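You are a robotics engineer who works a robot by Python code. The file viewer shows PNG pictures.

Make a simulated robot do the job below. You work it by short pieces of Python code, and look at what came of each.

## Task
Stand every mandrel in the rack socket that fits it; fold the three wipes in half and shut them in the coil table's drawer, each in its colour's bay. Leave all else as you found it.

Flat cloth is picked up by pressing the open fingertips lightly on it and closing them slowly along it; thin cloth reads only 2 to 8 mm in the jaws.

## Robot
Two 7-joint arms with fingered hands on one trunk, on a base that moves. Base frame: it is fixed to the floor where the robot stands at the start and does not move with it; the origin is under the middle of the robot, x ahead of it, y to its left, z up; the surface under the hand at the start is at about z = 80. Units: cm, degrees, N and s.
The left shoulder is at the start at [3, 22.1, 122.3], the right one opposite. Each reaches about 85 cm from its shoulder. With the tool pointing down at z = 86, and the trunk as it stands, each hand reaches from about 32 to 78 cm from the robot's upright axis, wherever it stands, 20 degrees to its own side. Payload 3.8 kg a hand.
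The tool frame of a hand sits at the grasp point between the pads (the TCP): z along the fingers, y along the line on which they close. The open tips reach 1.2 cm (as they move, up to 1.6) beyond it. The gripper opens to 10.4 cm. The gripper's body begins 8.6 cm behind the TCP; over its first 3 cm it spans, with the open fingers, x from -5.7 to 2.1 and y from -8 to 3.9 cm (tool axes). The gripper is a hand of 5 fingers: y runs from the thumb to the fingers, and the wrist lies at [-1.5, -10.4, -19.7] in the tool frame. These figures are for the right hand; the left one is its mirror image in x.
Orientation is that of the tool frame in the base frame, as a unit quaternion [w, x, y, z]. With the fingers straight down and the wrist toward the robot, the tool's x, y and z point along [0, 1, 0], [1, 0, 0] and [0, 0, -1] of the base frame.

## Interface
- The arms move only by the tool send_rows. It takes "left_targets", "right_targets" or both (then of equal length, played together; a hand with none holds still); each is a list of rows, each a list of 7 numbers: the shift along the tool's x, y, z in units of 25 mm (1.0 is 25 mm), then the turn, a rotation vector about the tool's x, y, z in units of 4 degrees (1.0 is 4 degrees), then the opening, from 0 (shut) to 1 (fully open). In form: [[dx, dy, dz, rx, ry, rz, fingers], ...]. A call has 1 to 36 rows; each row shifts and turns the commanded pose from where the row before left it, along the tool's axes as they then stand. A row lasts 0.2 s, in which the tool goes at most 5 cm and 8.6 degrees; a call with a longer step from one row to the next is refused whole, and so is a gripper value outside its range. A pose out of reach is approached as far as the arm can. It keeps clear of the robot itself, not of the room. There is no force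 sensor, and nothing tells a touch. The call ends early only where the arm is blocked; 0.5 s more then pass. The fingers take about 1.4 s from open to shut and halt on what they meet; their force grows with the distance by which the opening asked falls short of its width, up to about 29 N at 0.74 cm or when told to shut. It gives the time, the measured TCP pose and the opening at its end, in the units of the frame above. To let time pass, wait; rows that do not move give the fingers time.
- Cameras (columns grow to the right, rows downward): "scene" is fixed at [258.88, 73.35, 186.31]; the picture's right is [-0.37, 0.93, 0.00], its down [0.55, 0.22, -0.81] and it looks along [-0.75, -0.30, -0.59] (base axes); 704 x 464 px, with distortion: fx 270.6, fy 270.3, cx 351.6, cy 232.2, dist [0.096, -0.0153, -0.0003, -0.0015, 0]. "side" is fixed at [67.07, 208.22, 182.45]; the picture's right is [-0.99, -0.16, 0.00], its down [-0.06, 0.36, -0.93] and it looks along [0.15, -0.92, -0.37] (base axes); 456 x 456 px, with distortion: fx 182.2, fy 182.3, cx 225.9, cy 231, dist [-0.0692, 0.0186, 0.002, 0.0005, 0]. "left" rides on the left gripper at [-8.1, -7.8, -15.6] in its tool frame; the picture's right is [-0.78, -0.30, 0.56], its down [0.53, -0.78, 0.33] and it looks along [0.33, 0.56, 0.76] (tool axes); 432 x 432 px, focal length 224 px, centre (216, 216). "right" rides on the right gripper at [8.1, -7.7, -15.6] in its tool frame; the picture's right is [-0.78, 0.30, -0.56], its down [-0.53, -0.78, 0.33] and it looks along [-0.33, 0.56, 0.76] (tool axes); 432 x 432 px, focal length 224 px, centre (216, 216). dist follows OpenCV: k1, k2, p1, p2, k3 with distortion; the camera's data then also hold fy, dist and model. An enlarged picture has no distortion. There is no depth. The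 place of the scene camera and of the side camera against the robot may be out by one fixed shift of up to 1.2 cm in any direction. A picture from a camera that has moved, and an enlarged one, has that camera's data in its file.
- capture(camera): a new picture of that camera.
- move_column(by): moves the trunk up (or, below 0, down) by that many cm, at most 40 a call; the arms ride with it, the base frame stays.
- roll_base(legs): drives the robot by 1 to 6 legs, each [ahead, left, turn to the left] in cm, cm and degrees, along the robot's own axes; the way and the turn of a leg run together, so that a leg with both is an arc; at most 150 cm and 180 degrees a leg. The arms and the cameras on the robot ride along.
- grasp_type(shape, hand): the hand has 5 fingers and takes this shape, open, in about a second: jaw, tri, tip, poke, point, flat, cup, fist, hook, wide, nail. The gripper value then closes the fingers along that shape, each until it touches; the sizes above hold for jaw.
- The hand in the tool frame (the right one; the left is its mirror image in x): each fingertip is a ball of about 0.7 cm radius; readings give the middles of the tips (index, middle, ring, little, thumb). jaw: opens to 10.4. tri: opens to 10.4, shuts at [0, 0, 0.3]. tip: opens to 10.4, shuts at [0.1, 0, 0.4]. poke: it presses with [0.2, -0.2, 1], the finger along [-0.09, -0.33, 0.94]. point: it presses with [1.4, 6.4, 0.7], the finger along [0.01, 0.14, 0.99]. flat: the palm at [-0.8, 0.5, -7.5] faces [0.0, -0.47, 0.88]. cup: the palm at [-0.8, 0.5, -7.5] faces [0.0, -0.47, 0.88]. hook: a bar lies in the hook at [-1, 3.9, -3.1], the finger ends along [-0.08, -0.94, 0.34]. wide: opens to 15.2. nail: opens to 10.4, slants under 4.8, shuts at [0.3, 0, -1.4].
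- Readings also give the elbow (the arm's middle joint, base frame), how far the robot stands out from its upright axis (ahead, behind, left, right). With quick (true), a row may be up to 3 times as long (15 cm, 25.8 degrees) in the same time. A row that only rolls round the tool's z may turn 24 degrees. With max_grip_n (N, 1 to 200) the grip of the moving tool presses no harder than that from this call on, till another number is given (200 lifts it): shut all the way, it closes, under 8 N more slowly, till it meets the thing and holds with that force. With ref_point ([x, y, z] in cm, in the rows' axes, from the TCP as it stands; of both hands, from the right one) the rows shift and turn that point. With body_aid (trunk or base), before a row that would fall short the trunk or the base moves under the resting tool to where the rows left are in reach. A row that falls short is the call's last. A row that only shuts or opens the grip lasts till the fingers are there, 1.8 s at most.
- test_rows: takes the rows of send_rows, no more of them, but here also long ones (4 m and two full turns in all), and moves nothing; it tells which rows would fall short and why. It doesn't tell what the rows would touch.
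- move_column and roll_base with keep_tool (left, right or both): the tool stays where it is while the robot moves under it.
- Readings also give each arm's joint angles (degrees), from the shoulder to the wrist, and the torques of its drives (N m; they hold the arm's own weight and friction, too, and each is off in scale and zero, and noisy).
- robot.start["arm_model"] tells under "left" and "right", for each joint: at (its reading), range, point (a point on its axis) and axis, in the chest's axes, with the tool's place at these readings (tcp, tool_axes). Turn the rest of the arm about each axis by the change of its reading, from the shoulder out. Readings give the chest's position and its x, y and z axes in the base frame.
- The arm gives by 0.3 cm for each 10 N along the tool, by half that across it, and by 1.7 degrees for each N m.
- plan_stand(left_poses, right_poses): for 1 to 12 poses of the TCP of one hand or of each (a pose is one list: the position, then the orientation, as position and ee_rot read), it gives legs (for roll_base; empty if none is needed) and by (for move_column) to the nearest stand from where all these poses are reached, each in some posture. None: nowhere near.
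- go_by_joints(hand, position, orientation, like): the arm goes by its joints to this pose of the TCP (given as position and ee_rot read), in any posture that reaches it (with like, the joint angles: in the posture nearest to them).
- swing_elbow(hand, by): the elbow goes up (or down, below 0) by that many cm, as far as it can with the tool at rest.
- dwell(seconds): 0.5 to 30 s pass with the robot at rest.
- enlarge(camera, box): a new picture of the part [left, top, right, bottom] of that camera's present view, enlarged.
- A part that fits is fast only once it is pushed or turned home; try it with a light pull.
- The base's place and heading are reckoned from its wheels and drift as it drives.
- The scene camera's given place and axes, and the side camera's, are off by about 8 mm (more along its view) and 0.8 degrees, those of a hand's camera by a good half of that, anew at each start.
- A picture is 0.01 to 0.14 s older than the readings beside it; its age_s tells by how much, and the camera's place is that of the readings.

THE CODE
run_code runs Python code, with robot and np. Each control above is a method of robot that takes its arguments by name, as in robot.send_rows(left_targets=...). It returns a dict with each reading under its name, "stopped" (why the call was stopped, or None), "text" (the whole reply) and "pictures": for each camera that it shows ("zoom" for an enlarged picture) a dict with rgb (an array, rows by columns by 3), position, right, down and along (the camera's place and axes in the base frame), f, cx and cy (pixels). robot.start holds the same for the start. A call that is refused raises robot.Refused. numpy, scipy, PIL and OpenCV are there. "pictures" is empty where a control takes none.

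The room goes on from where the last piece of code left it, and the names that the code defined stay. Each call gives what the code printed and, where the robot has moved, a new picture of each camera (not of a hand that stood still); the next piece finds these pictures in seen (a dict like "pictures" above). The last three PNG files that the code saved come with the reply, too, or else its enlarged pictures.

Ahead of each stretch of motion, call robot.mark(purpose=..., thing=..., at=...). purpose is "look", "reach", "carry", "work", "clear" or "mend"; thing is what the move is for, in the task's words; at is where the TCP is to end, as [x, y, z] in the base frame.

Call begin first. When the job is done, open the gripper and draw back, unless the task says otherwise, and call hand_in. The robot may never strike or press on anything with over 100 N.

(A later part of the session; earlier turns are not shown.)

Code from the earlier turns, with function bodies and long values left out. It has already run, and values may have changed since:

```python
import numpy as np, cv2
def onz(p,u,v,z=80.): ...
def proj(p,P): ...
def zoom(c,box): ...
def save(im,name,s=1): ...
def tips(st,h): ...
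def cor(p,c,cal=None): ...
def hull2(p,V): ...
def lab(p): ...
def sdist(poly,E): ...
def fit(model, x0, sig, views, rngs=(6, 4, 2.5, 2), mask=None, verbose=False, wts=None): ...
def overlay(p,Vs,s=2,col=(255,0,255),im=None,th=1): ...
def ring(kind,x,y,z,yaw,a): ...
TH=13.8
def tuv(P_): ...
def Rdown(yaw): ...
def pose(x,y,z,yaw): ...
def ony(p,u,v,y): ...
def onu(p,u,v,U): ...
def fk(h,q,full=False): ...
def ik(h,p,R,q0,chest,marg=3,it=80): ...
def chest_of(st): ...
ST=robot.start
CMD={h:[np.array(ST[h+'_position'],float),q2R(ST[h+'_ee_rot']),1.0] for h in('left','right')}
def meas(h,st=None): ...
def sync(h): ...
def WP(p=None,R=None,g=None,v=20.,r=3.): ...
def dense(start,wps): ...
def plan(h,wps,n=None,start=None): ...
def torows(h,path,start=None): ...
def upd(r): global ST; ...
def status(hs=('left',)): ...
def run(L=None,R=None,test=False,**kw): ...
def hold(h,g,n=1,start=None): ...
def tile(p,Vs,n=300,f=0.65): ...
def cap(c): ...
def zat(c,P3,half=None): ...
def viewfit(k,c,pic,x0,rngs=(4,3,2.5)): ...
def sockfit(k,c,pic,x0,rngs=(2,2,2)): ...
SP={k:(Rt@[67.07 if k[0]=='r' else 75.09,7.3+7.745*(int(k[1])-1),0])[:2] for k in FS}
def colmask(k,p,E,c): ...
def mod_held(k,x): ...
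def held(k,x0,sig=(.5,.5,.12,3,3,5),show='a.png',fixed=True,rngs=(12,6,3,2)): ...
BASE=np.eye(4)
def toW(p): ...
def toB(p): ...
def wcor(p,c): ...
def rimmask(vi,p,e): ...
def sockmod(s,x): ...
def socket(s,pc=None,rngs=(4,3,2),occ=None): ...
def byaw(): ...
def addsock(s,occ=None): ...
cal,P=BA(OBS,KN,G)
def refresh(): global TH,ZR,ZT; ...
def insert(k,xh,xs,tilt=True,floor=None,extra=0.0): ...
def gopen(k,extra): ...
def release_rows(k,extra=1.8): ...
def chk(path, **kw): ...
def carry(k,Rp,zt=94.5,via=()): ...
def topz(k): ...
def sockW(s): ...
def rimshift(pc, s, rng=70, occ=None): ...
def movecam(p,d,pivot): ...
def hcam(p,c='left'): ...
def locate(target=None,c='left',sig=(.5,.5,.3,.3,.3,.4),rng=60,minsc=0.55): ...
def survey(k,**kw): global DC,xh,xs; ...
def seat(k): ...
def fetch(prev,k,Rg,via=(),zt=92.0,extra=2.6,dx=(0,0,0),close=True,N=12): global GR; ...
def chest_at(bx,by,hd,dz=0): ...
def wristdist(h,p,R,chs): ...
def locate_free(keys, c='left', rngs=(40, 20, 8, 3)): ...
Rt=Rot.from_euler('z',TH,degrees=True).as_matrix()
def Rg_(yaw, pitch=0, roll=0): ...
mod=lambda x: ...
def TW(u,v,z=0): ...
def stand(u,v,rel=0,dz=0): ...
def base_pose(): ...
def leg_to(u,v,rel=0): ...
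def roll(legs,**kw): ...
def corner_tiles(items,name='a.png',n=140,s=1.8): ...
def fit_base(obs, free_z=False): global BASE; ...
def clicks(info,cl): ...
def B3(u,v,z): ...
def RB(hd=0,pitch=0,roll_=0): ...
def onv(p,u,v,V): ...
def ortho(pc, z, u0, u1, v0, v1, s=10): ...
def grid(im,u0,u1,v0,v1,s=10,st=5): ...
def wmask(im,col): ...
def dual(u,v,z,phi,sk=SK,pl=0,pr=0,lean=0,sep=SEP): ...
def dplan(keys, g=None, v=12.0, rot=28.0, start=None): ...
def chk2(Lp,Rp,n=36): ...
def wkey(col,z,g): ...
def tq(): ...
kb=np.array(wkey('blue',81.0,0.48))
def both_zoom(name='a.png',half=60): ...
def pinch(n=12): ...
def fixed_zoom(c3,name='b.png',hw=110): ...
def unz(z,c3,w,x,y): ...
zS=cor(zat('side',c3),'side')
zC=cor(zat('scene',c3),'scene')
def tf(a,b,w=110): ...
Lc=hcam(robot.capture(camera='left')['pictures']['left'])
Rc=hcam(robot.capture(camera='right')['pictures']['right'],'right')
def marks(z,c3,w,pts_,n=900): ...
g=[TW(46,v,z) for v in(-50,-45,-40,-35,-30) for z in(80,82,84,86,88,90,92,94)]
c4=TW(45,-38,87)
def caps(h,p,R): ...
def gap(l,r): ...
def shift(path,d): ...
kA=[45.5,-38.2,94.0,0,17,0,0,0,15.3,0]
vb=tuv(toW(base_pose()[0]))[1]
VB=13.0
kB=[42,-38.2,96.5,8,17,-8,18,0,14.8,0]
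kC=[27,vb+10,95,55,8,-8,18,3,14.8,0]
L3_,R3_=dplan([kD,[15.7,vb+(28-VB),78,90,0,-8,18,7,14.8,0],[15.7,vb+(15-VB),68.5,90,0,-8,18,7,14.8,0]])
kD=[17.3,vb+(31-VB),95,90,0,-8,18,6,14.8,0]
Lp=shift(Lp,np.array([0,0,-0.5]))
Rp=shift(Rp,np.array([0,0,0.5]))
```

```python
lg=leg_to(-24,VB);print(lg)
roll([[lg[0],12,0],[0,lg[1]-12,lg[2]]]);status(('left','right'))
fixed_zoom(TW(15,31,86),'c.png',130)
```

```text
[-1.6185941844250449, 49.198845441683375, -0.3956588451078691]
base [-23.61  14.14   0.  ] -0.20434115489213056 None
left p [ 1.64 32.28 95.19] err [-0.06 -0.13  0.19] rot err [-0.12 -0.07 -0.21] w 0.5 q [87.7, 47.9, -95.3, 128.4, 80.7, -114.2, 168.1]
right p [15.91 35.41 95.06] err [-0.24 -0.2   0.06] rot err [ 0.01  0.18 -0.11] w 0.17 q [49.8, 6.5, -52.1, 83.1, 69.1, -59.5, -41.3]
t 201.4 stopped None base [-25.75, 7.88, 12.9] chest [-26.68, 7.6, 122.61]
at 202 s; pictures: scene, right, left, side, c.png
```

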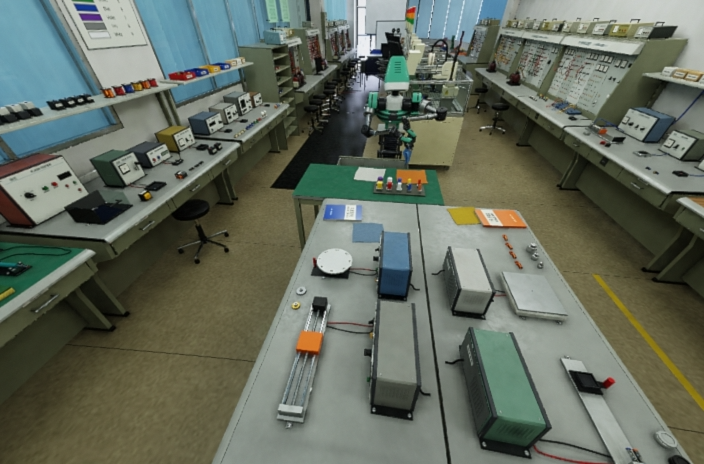

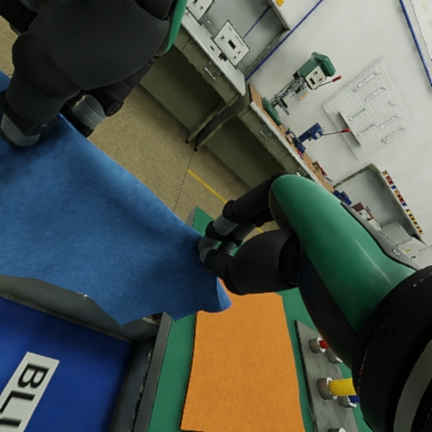

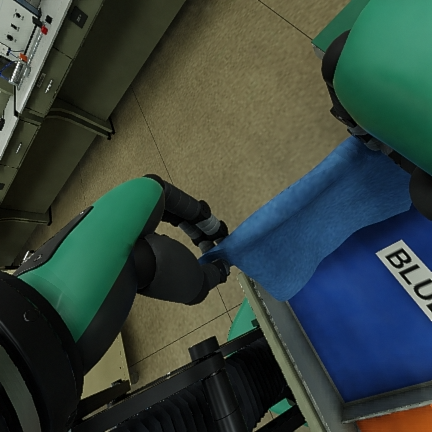

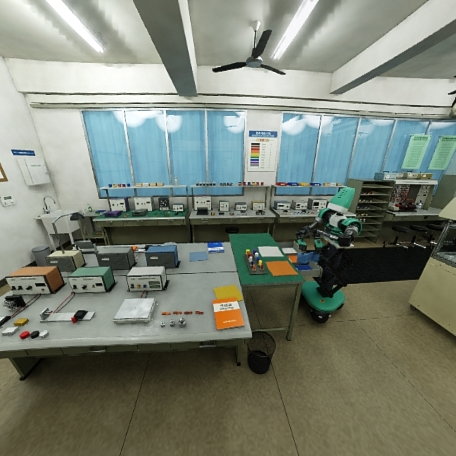

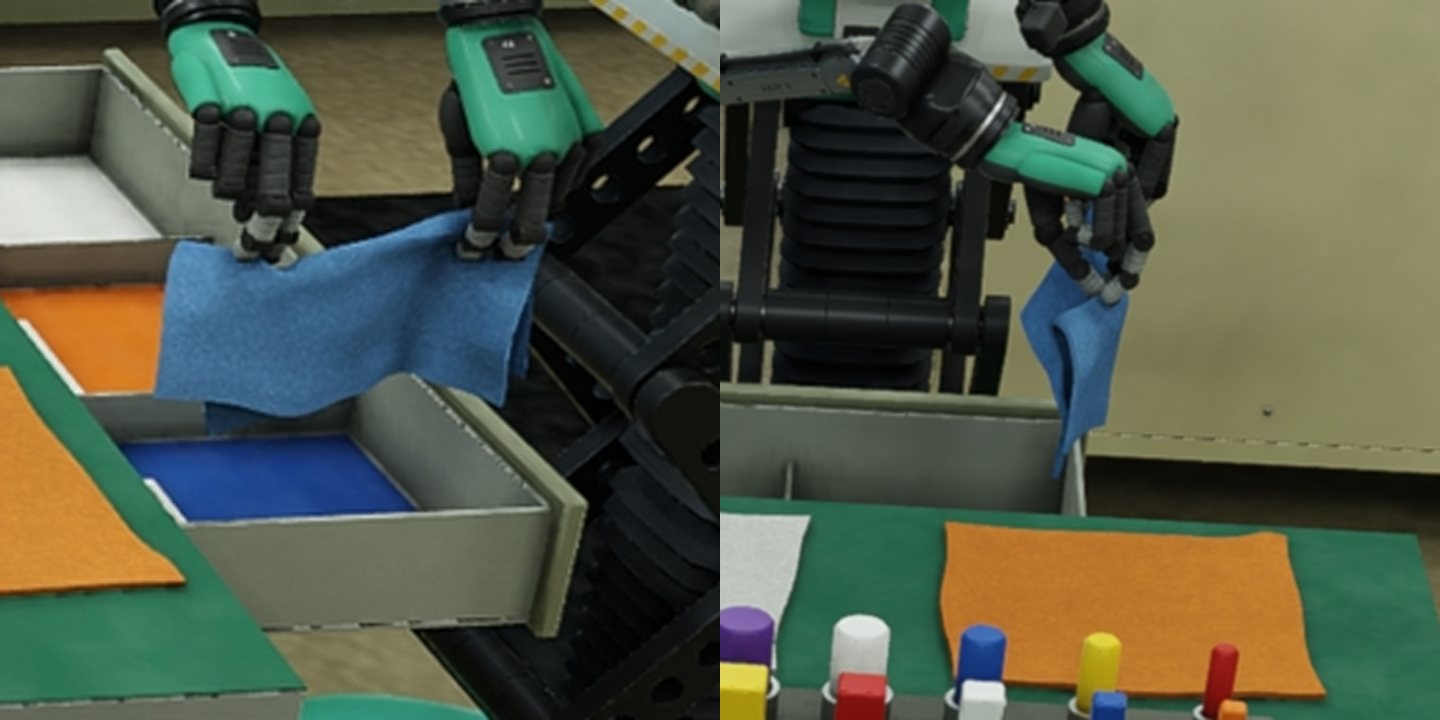

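```python
P['t_nl']=TW(30.0,55.75,79.85);P['div2']=TW(1.3,9.45,70.45)
info=corner_tiles([('left','t_nl',P['t_nl']),('left','div2',P['div2']),('right','or_nr',P['or_nr']),('right','r2top',np.r_[SP['r4'],87.85]),('right','r5top',np.r_[SP['r5'],87.85])],n=180,s=1.6)
T=[]
for c in('side','scene'):
    c3=TW(15,31,94);z=cor(zat(c,c3),c);T.append(marks(z,c3,70 if c=='side' else 70,[toW(t) for h in('left','right') for t in tips(ST,h)[[0,1,4]]],n=750))
save(np.hstack(T),'b.png')
```

```text
at 203 s; pictures: a.png, b.png
```

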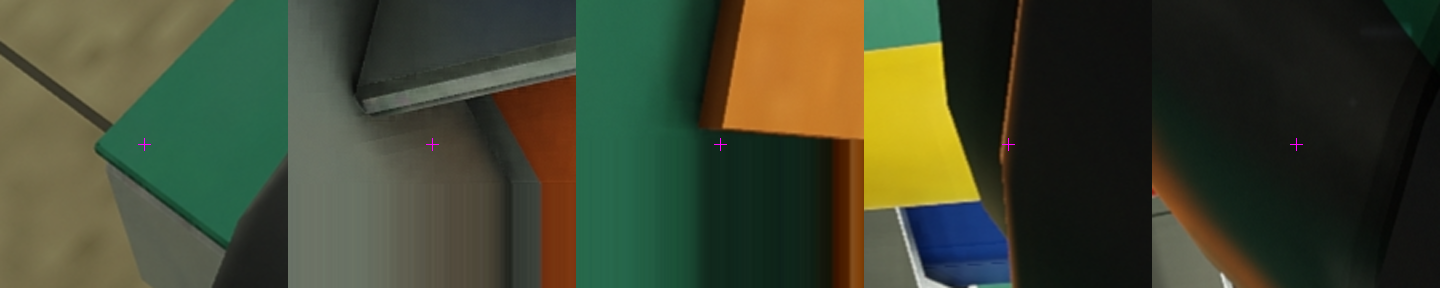

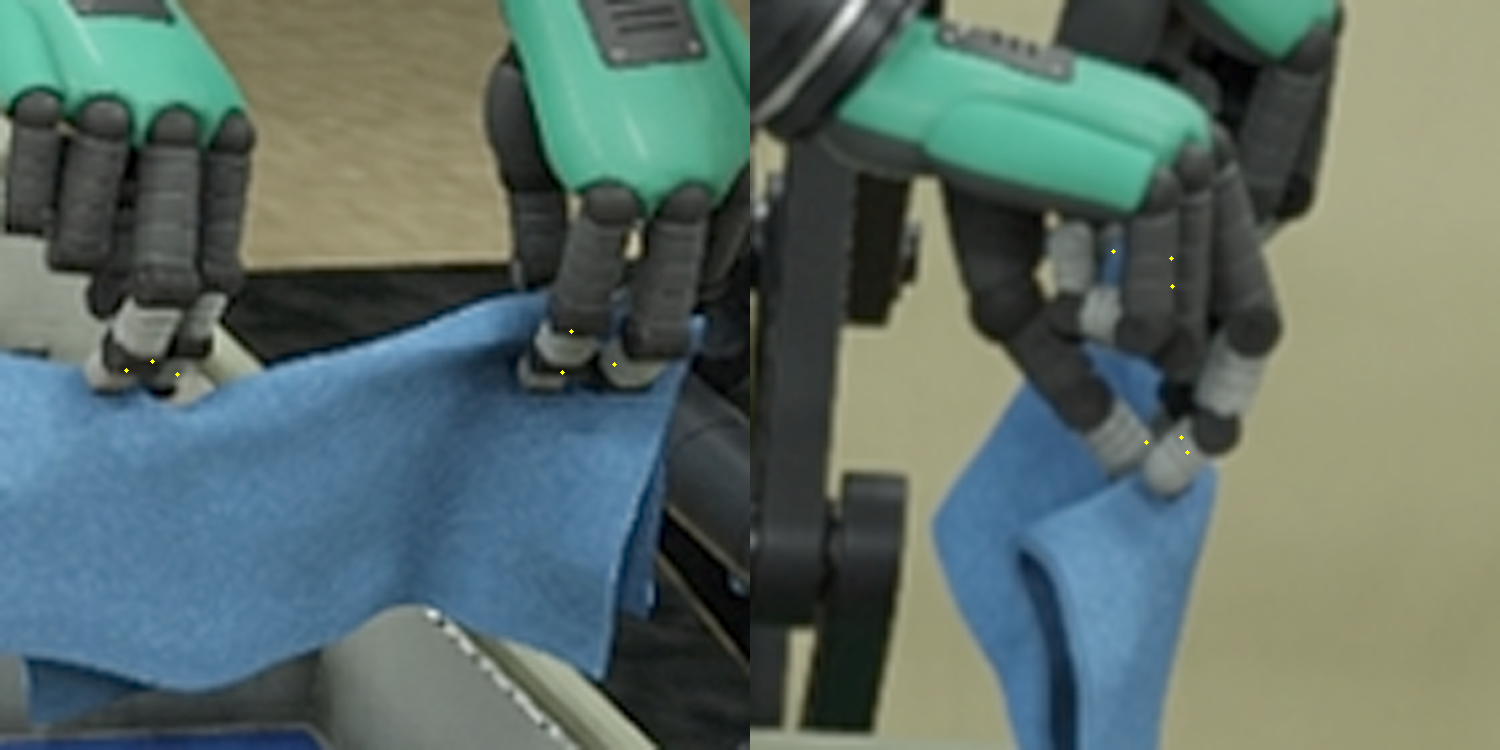

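```python
b,h=base_pose();print(tuv(toW(b)))
B0=BASE.copy()
fit_base(clicks(info,[(96,148),None,(722,127),None,None]))
b,h=base_pose();print(tuv(toW(b)),h+byaw()-TH)
for hh in('left','right'): print(hh,tuv(toW(meas(hh)[0])),'before',tuv(B0[:3,:3]@meas(hh)[0]+B0[:3,3]))
c,k_,p3,z,u,v,n,s=info[1];print('div2 seen at',tuv(onz(hcam(z),u+(365-288-144)/s,v+(104-144)/s,70.45)))
c3=TW(15,31,86);zS=cor(zat('side',c3),'side');zC=cor(zat('scene',c3),'scene')
for n,a,b in [('far-layer right corner',(156,399),(1064,425)),('near-layer right corner',(208,432),(1057,476)),('crest right end',(177,241),(1055,318))]: print(n,tf(a,b,130))
for n,a in [('far-layer left corner',(503,404)),('near-layer left corner',(527,375)),('crest left end',(552,225))]: print(n,onv(zS,*unz(zS,c3,130,*a),32))
```

```text
[-23.61  14.14   0.  ]
drift [-0.61  0.59  0.01] res px [17.4  4.7 -0.  -1.8]
[-23.65  14.41   0.  ] -0.6242096966081672
left [ 8.69 31.72 95.19] before [ 8.6  31.7  95.19]
right [23.3  31.43 95.06] before [23.21 31.51 95.06]
div2 seen at [ 0.6  10.12 70.45]
far-layer right corner (array([27.39, 30.03, 84.37]), array([1.35, 1.35]))
near-layer right corner (array([23.58, 29.8 , 80.09]), array([0.01, 0.01]))
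crest right end (array([26.92, 27.98, 93.55]), array([0.13, 0.13]))
far-layer left corner [ 5.16 32.   82.79]
near-layer left corner [ 3.96 32.   84.92]
crest left end [ 4.57 32.   95.91]
at 203 s; pictures: 512_zoom.png, 513_zoom.png
```

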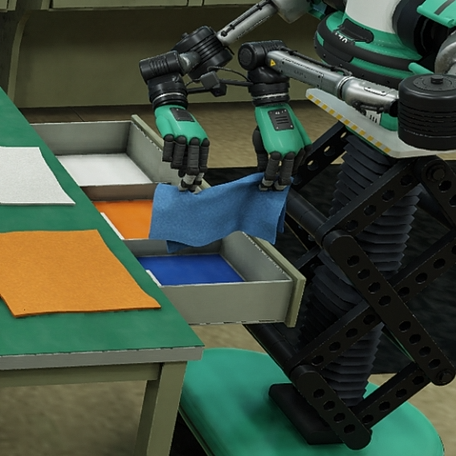

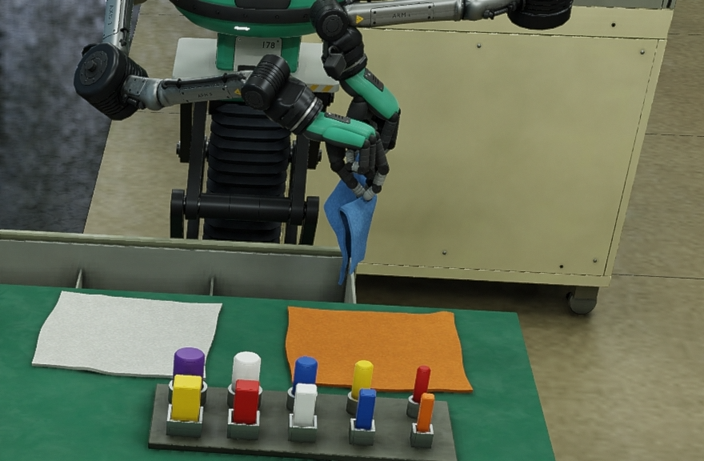

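```python
BASE=B0.copy();BASE[:3,3]+=TW(0.35,-0.55,0)
def curkey(sk,pl,pr,lean):
    a=tuv(toW(CMD['left'][0]));b=tuv(toW(CMD['right'][0]));c=(a+b)/2;d=a-b
    return [c[0],c[1],c[2],np.degrees(np.arctan2(-d[0],d[1])),sk,pl,pr,lean,np.linalg.norm(d[:2]),CMD['left'][2]]
k0=curkey(0,-8,18,6);print(np.round(k0,2))
K=lambda v,z,u=15.5,g=0:[u,v,z,90,0,-8,18,6,14.8,g]
Lp,Rp=dplan([k0,K(30.3,88),K(30.3,82)],v=10)
L2_,R2_=dplan([K(30.3,82),K(28.3,80.0),K(28.3,77.4)],v=4)
L3_,R3_=dplan([K(28.3,77.4),K(23.5,75),K(19.5,70.7),K(17.8,68.6)],v=5)
assert chk2(Lp+L2_+L3_,Rp+R2_+R3_)
run(Lp+L2_,Rp+R2_);status(('left','right'))
fixed_zoom(TW(15,27,74),'c.png',110)
save(np.hstack([robot.capture(camera=c)['pictures'][c]['rgb'] for c in('left','right')]),'a.png',1.8)
```

```text
[16.44 31.18 95.   89.4   0.   -8.   18.    6.   14.8   0.  ]
left p [ 1.3  29.14 77.39] err [-0.15 -0.17 -0.01] rot err [-0.   -0.02 -0.46] w 0.5 q [71.1, 35.5, -108.0, 111.0, 61.6, -98.7, 171.5]
right p [15.51 32.43 77.36] err [-0.36 -0.24 -0.04] rot err [-0.14  0.2  -0.25] w 0.17 q [37.5, 5.6, -53.0, 65.7, 76.2, -47.7, -68.5]
t 207.0 stopped None base [-25.75, 7.87, 12.9] chest [-26.78, 7.91, 122.55]
at 208 s; pictures: scene, right, left, side, c.png, a.png
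```

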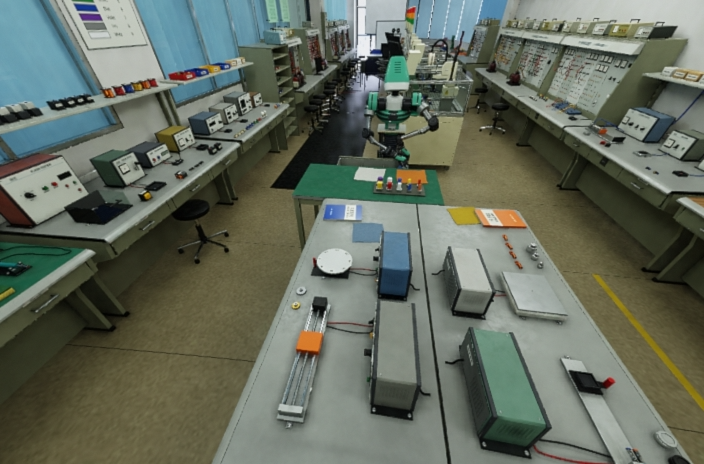

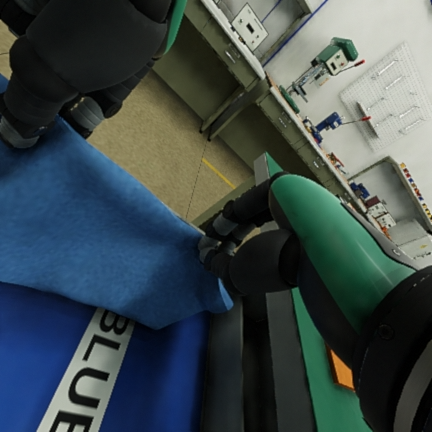

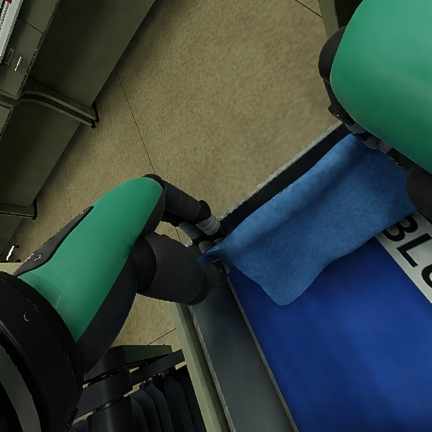

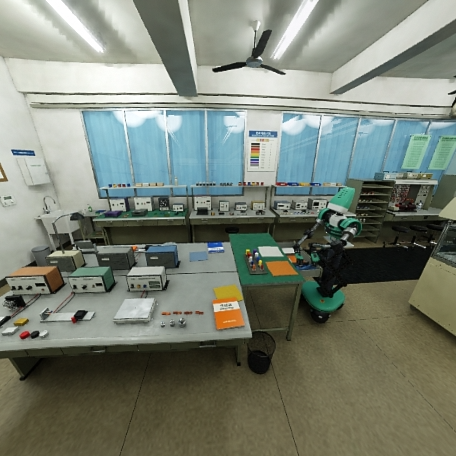

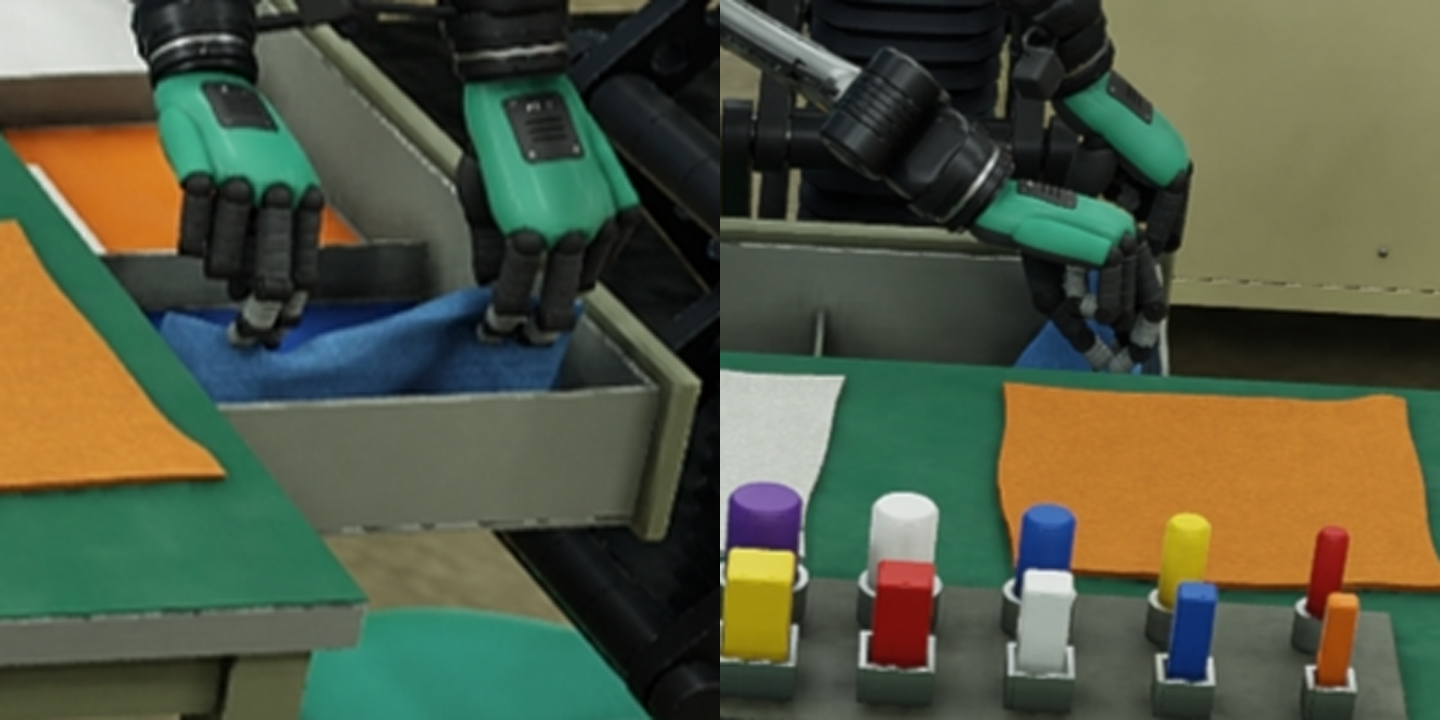

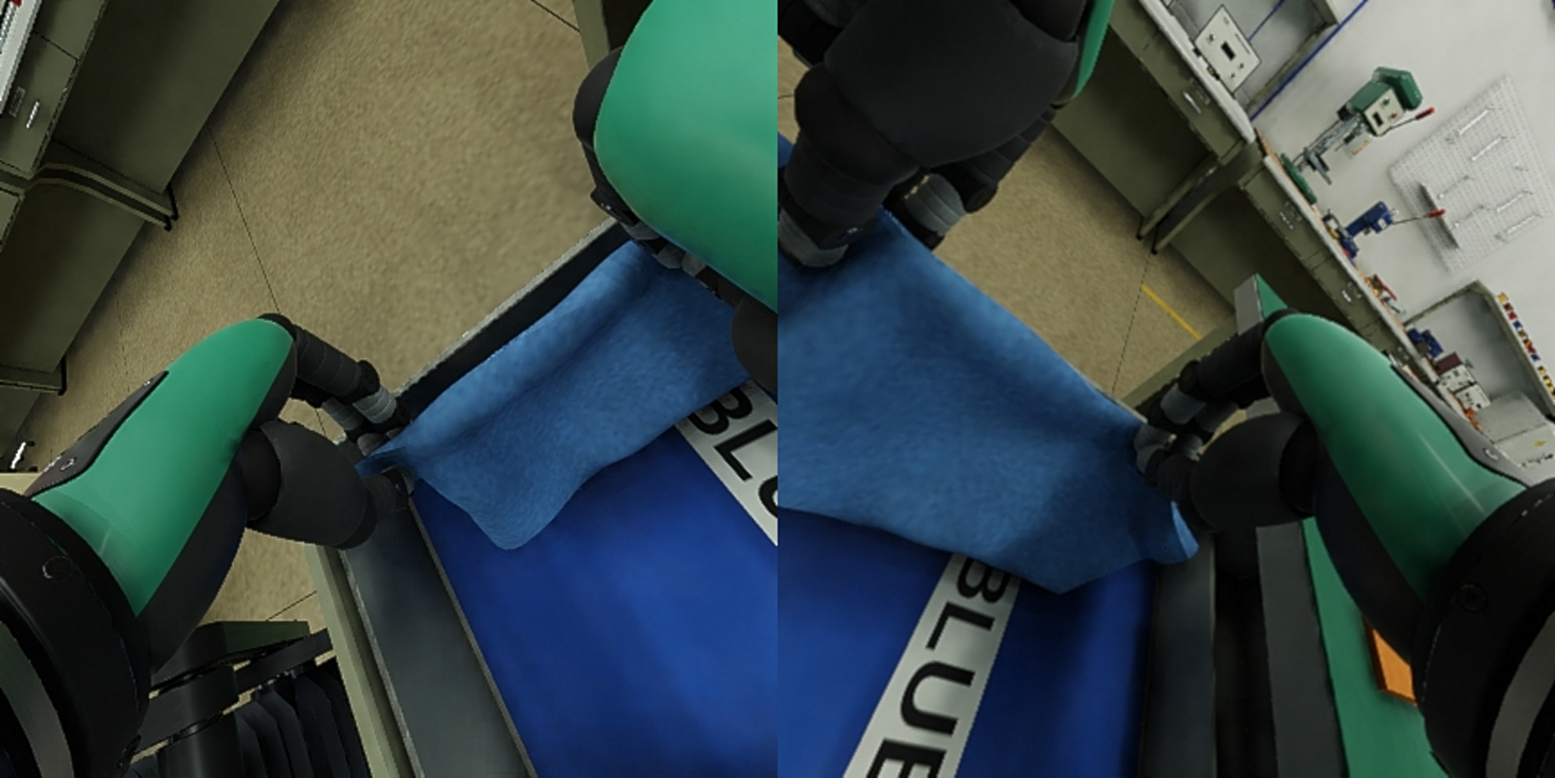

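```python
def fresh(c): return hcam(robot.capture(camera=c)['pictures'][c],c)
Lc=fresh('left');Rc=fresh('right')
for u,v in[(780,508),(900,532),(1060,593),(1150,560)]: print('R',tuv(onz(Rc,u/1.8-432,v/1.8,66.7)))
for u,v in[(510,549),(585,480),(680,422),(748,380)]: print('L',tuv(onz(Lc,u/1.8,v/1.8,66.7)))
print('back wall foot',tuv(onz(Rc,1150/1.8-432,600/1.8,66.35)),tuv(onz(Rc,1135/1.8-432,770/1.8,66.35)),'front wall foot',tuv(onz(Lc,412/1.8,500/1.8,66.35)),tuv(onz(Lc,530/1.8,775/1.8,66.35)))
box=(-2,33,8,34)
save(np.hstack([grid(ortho(pc,66.6,*box,s=22),*box,s=22,st=2) for pc in(Lc,Rc)]),'a.png')
def gam(im,g=0.65): return np.clip(255*(np.asarray(im)/255.)**g,0,255).astype(np.uint8)
save(np.hstack([gam(zoom('left',[200,130,431,361])['rgb']),gam(zoom('right',[40,190,250,400])['rgb'])]),'b.png',1.8)
```

```text
R [11.28 23.87 66.7 ]
R [15.81 24.8  66.7 ]
R [25.08 25.1  66.7 ]
R [31.55 29.62 66.7 ]
L [ 6.38 22.97 66.7 ]
L [12.7  24.47 66.7 ]
L [18.53 24.79 66.7 ]
L [22.09 25.   66.7 ]
back wall foot [32.28 27.14 66.35] [32.56 18.45 66.35] front wall foot [ 1.01 29.02 66.35] [ 0.59 11.92 66.35]
at 213 s; pictures: a.png, b.png
```

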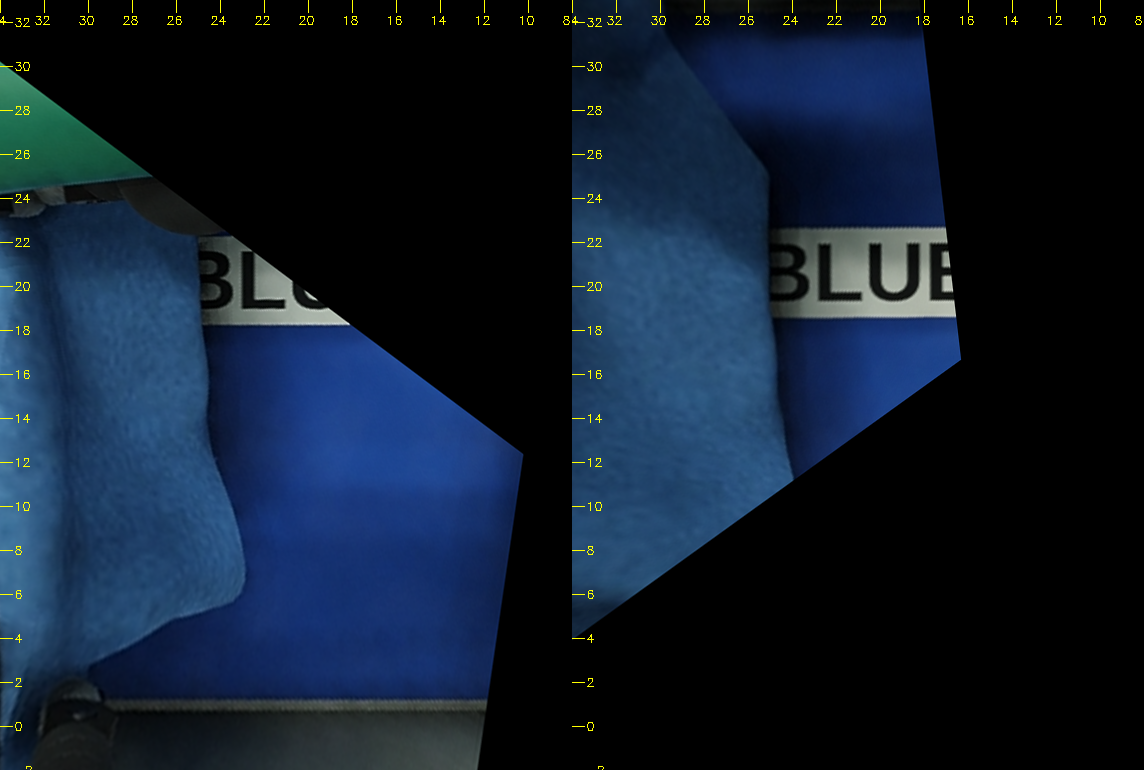

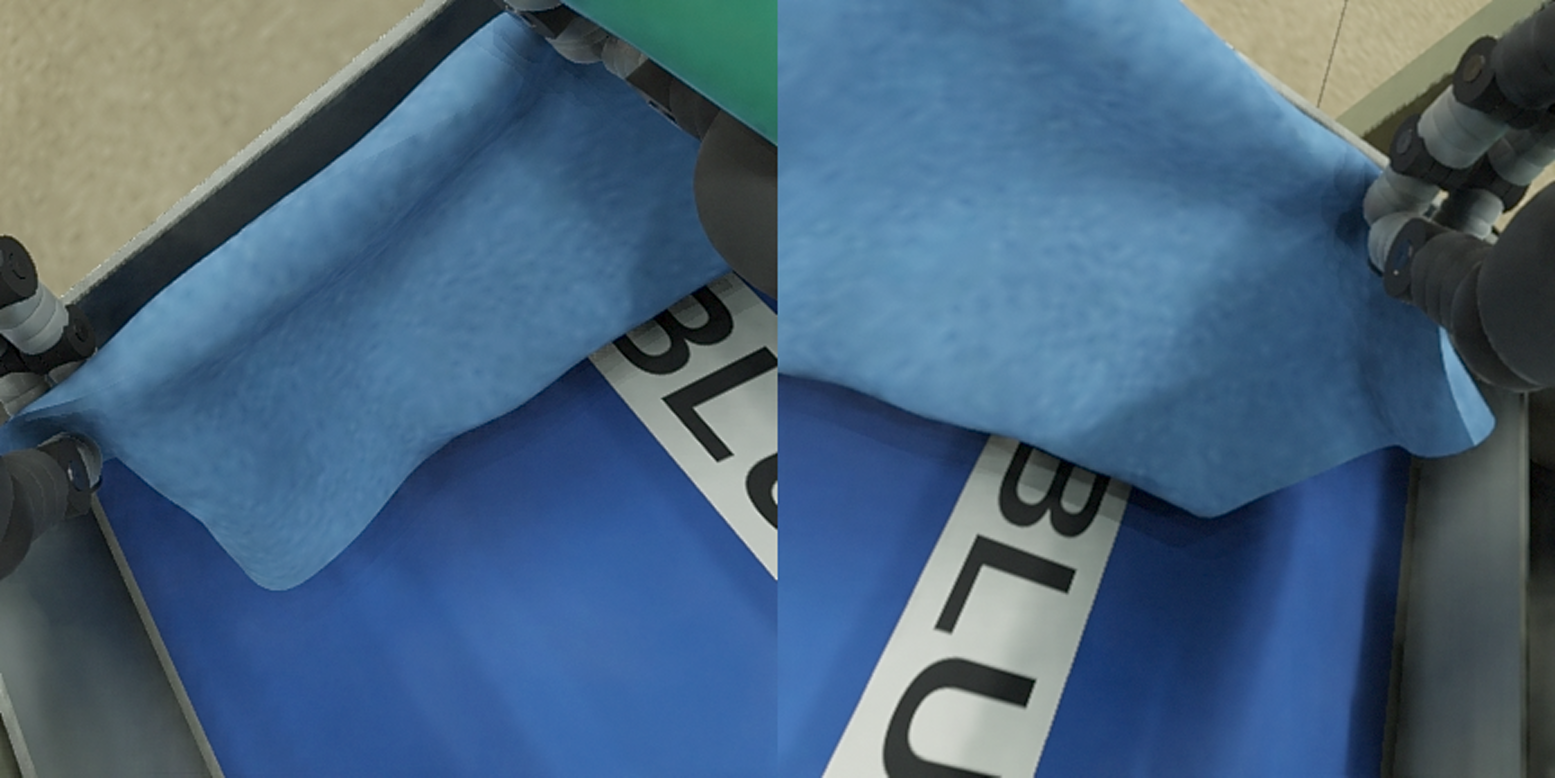

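```python
L3_,R3_=dplan([K(28.3,77.4),K(22.5,75.8),K(18.8,71.5),K(17.2,68.8)],v=5)
assert chk2(L3_,R3_)
run(L3_,R3_);status(('left','right'))
def bayview(vc,name='a.png',z=66.9):
    box=(-1,33,vc-13,vc+13)
    save(np.hstack([grid(gam(ortho(pc,z,*box,s=20),0.8),*box,s=20,st=2) for pc in(fresh('left'),fresh('right'),cor(zat('side',TW(16,vc,67)),'side'))]),name)
bayview(21)
fixed_zoom(TW(15,21,72),'c.png',110)
save(np.hstack([gam(robot.capture(camera=c)['pictures'][c]['rgb'],0.8) for c in('left','right')]),'b.png',1.8)
```

```text
left p [ 3.74 18.28 69.13] err [-0.23 -0.22  0.33] rot err [ 0.   -0.01 -0.35] w 0.5 q [56.6, 11.5, -103.3, 83.0, 54.9, -97.7, 170.5]
right p [18.   21.65 68.73] err [-0.39 -0.21 -0.07] rot err [-0.13  0.07 -0.16] w 0.17 q [31.2, 11.9, -45.1, 56.6, 88.5, -51.1, -93.2]
t 219.8 stopped None base [-25.75, 7.87, 12.9] chest [-26.8, 7.89, 122.52]
at 220 s; pictures: scene, right, left, side, a.png, c.png, b.png
```

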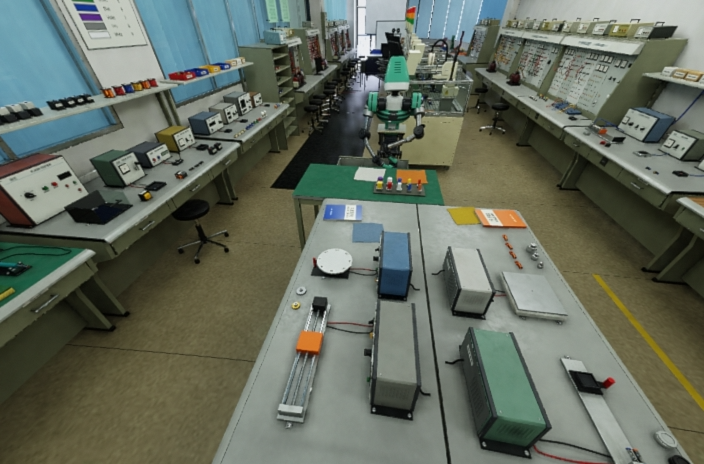

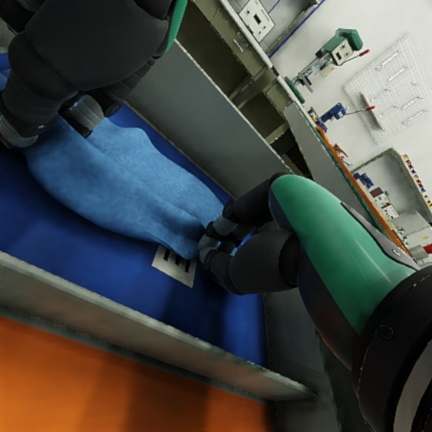

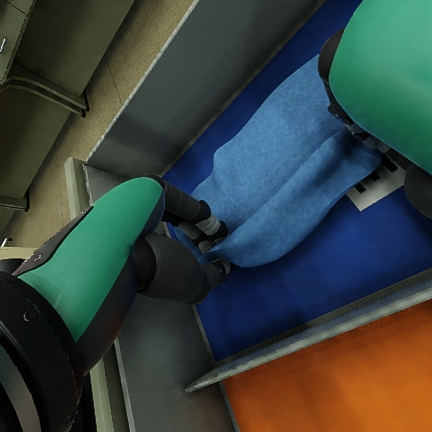

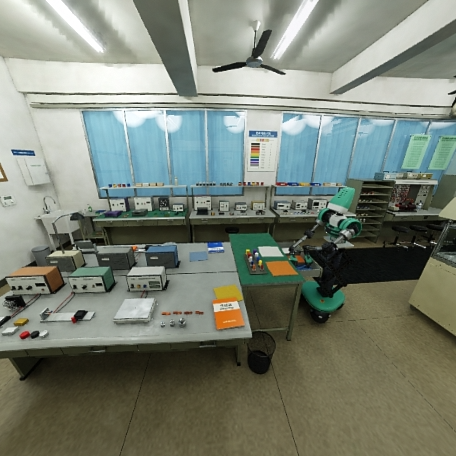

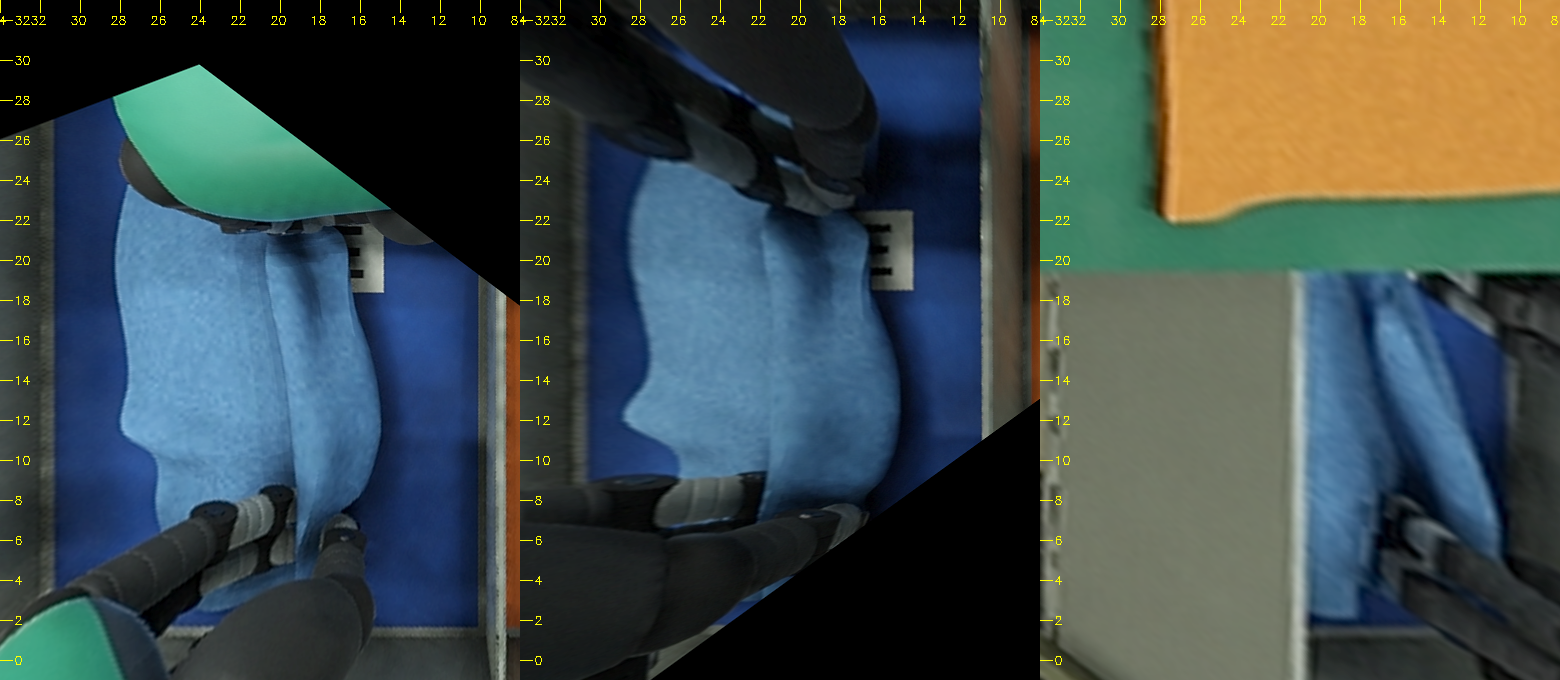

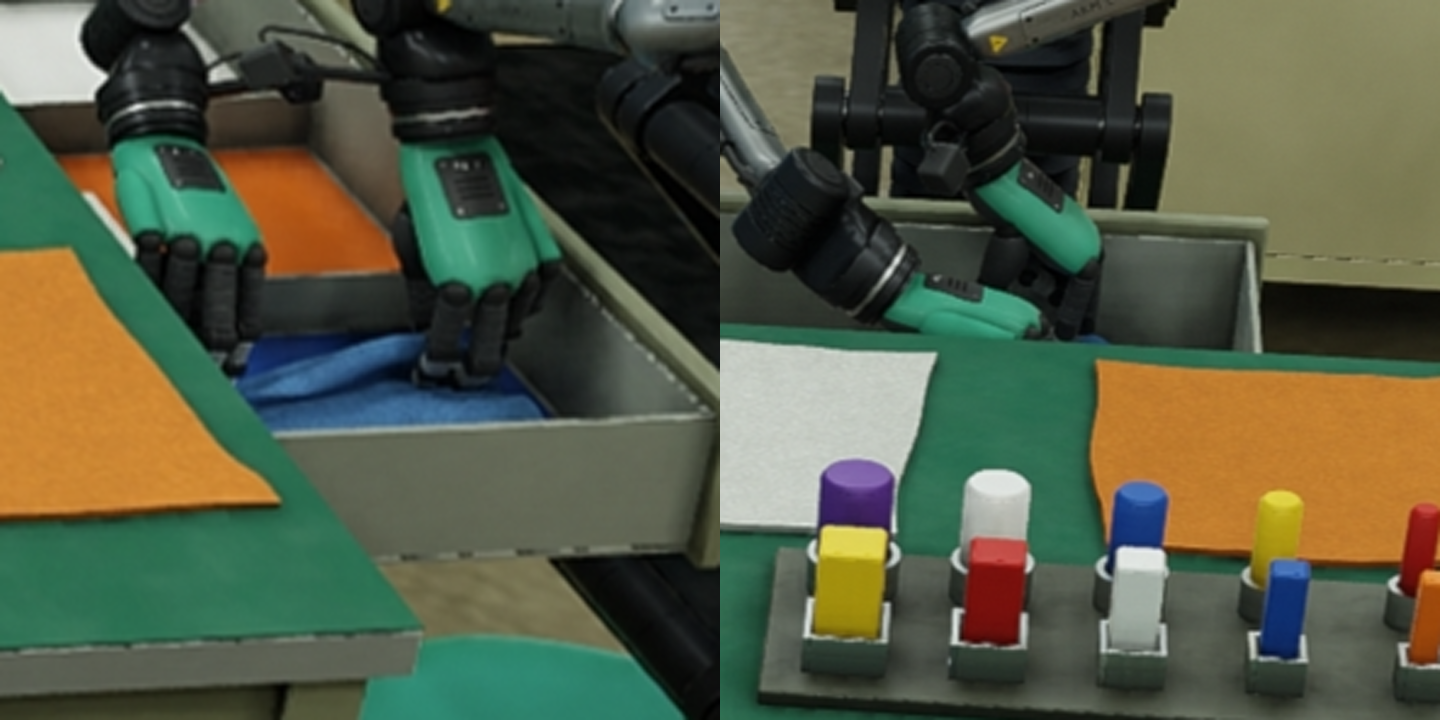

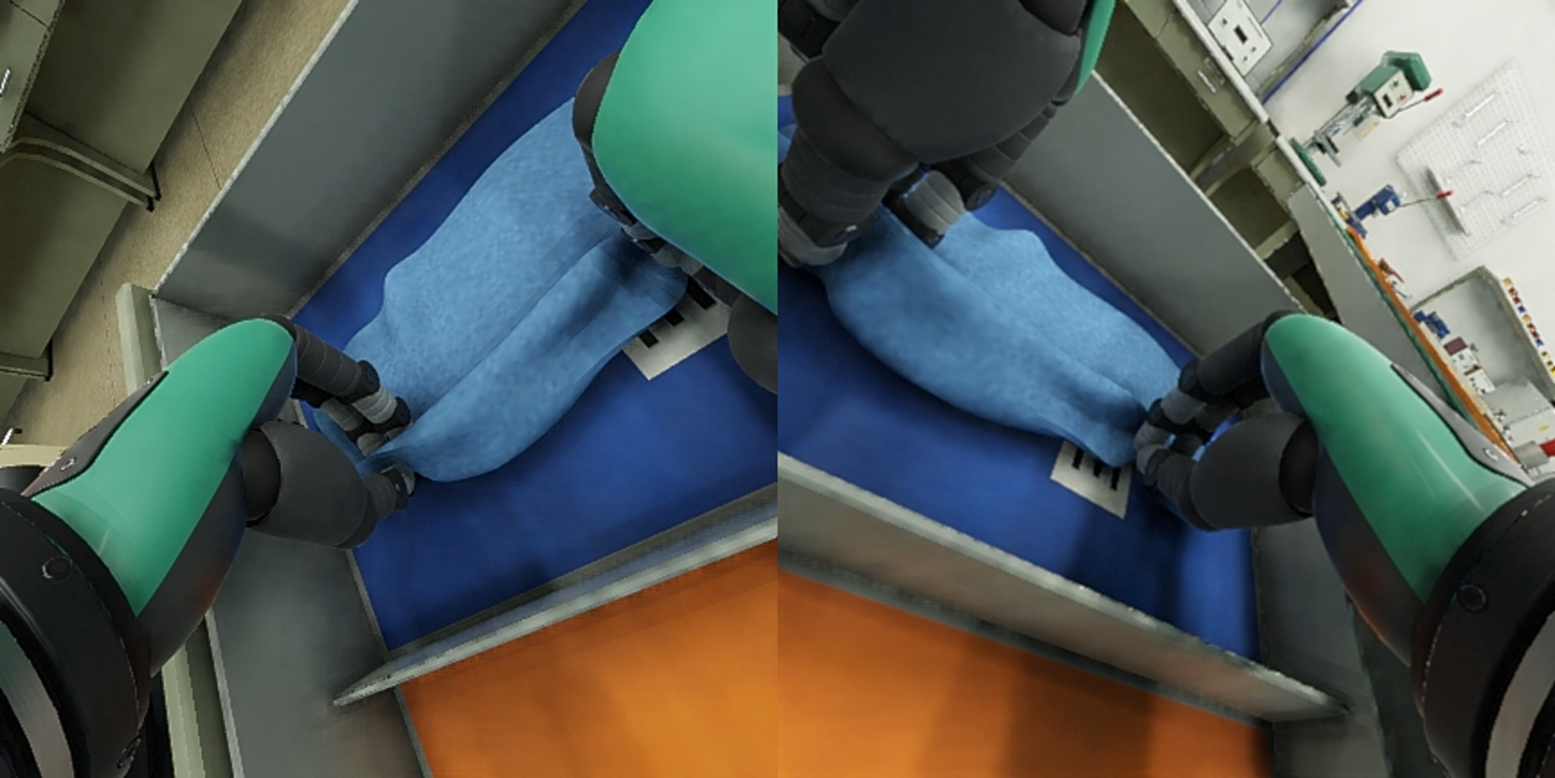

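```python
robot.mark(purpose='clear',thing='blue wipe',at=[float(a) for a in B3(15.5,16,84)])
(pl,Rl,_),(pr,Rr,_)=CMD['left'],CMD['right']
run([(pl+[0,0,0.3],Rl,0.12),(pl+[0,0,0.5],Rl,0.24),(pl+[0,0,0.5],Rl,0.24)],[(pr,Rr,0.12),(pr,Rr,0.24),(pr,Rr,0.24)])
Lp,Rp=dplan([K(17.2,68.9,g=.24),K(14.6,70.4,g=.24),K(14.0,75,g=.24),K(17,84,g=.24)],v=7)
Lp=shift(Lp,np.array([0,0,0.4]))
assert chk2(Lp,Rp)
run(Lp,Rp);status(('left','right'))
bayview(21)
fixed_zoom(TW(15,21,72),'c.png',110)
save(np.hstack([gam(robot.capture(camera=c)['pictures'][c]['rgb'],0.8) for c in('left','right')]),'b.png',1.8)
```

```text
[ 0  1  2  3  4  5  6  7  8  9 10 11 12] left hand would fall short: row 10, 11, 12 (row 10: joint 6, 7 at its end (1 is at the shoulder); short by 0.8 cm and 0.0 degrees; another posture of the arm reaches the last pose; with body_aid the robot looks for a place from which the rows are in reach)
left fingertips at the last pose, as now bent (base frame): [[4.2, 20.2, 83.4], [2.5, 19.9, 83.5], [1.9, 18.0, 90.0], [0.9, 17.7, 90.7], [4.3, 16.1, 84.1]]
right fingertips at the last pose, as now bent (base frame): [[16.8, 23.5, 84.2], [18.5, 23.6, 84.3], [20.5, 19.5, 89.4], [21.6, 19.4, 90.0], [18.5, 19.5, 83.1]]
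Traceback (most recent call last):
  File "code75", line 7, in <module>
    assert chk2(Lp,Rp)
           ~~~~^^^^^^^
AssertionError
at 221 s; pictures: scene, right, left, side
```

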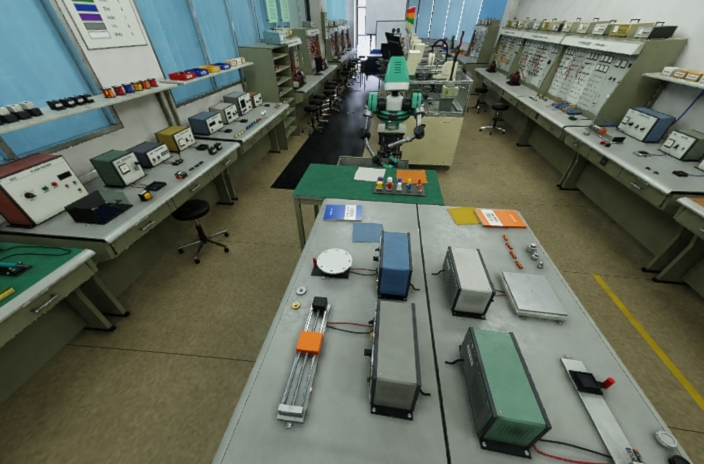

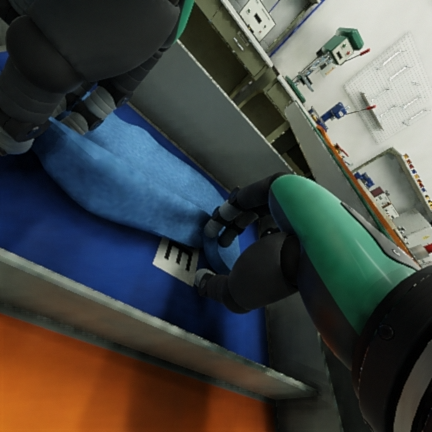

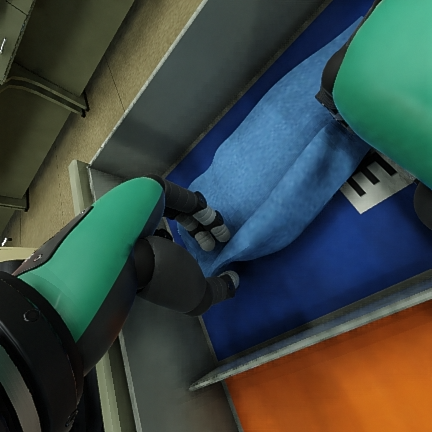

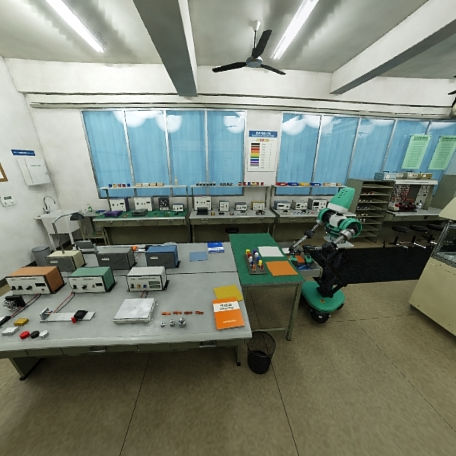

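```python
kE=[16.5,19,84,72,0,-8,18,2,16,.24]
Lp,Rp=dplan([K(17.2,68.9,g=.24),K(14.6,70.4,g=.24),K(14.4,73.5,g=.24),[15.5,16,78,87,0,-8,18,6,14.8,.24],kE],v=7)
Lp=shift(Lp,np.array([0,0,0.4]))
assert chk2(Lp,Rp)
run(Lp,Rp);status(('left','right'))
bayview(21)
fixed_zoom(TW(15,21,72),'c.png',110)
save(np.hstack([gam(robot.capture(camera=c)['pictures'][c]['rgb'],0.8) for c in('left','right')]),'b.png',1.8)
```

```text
left p [ 3.52 22.8  84.24] err [-0.25 -0.04  0.24] rot err [-0.13  0.06 -0.25] w 2.56 q [69.7, 28.2, -98.7, 117.1, 55.3, -110.9, 162.9]
right p [19.51 21.11 83.96] err [-0.21 -0.37 -0.04] rot err [-0.3  -0.11 -0.03] w 2.46 q [31.2, 26.7, -45.6, 93.5, 68.9, -48.2, -41.8]
t 224.2 stopped None base [-25.75, 7.87, 12.9] chest [-26.74, 7.77, 122.71]
at 224 s; pictures: scene, right, left, side, a.png, c.png, b.png
```

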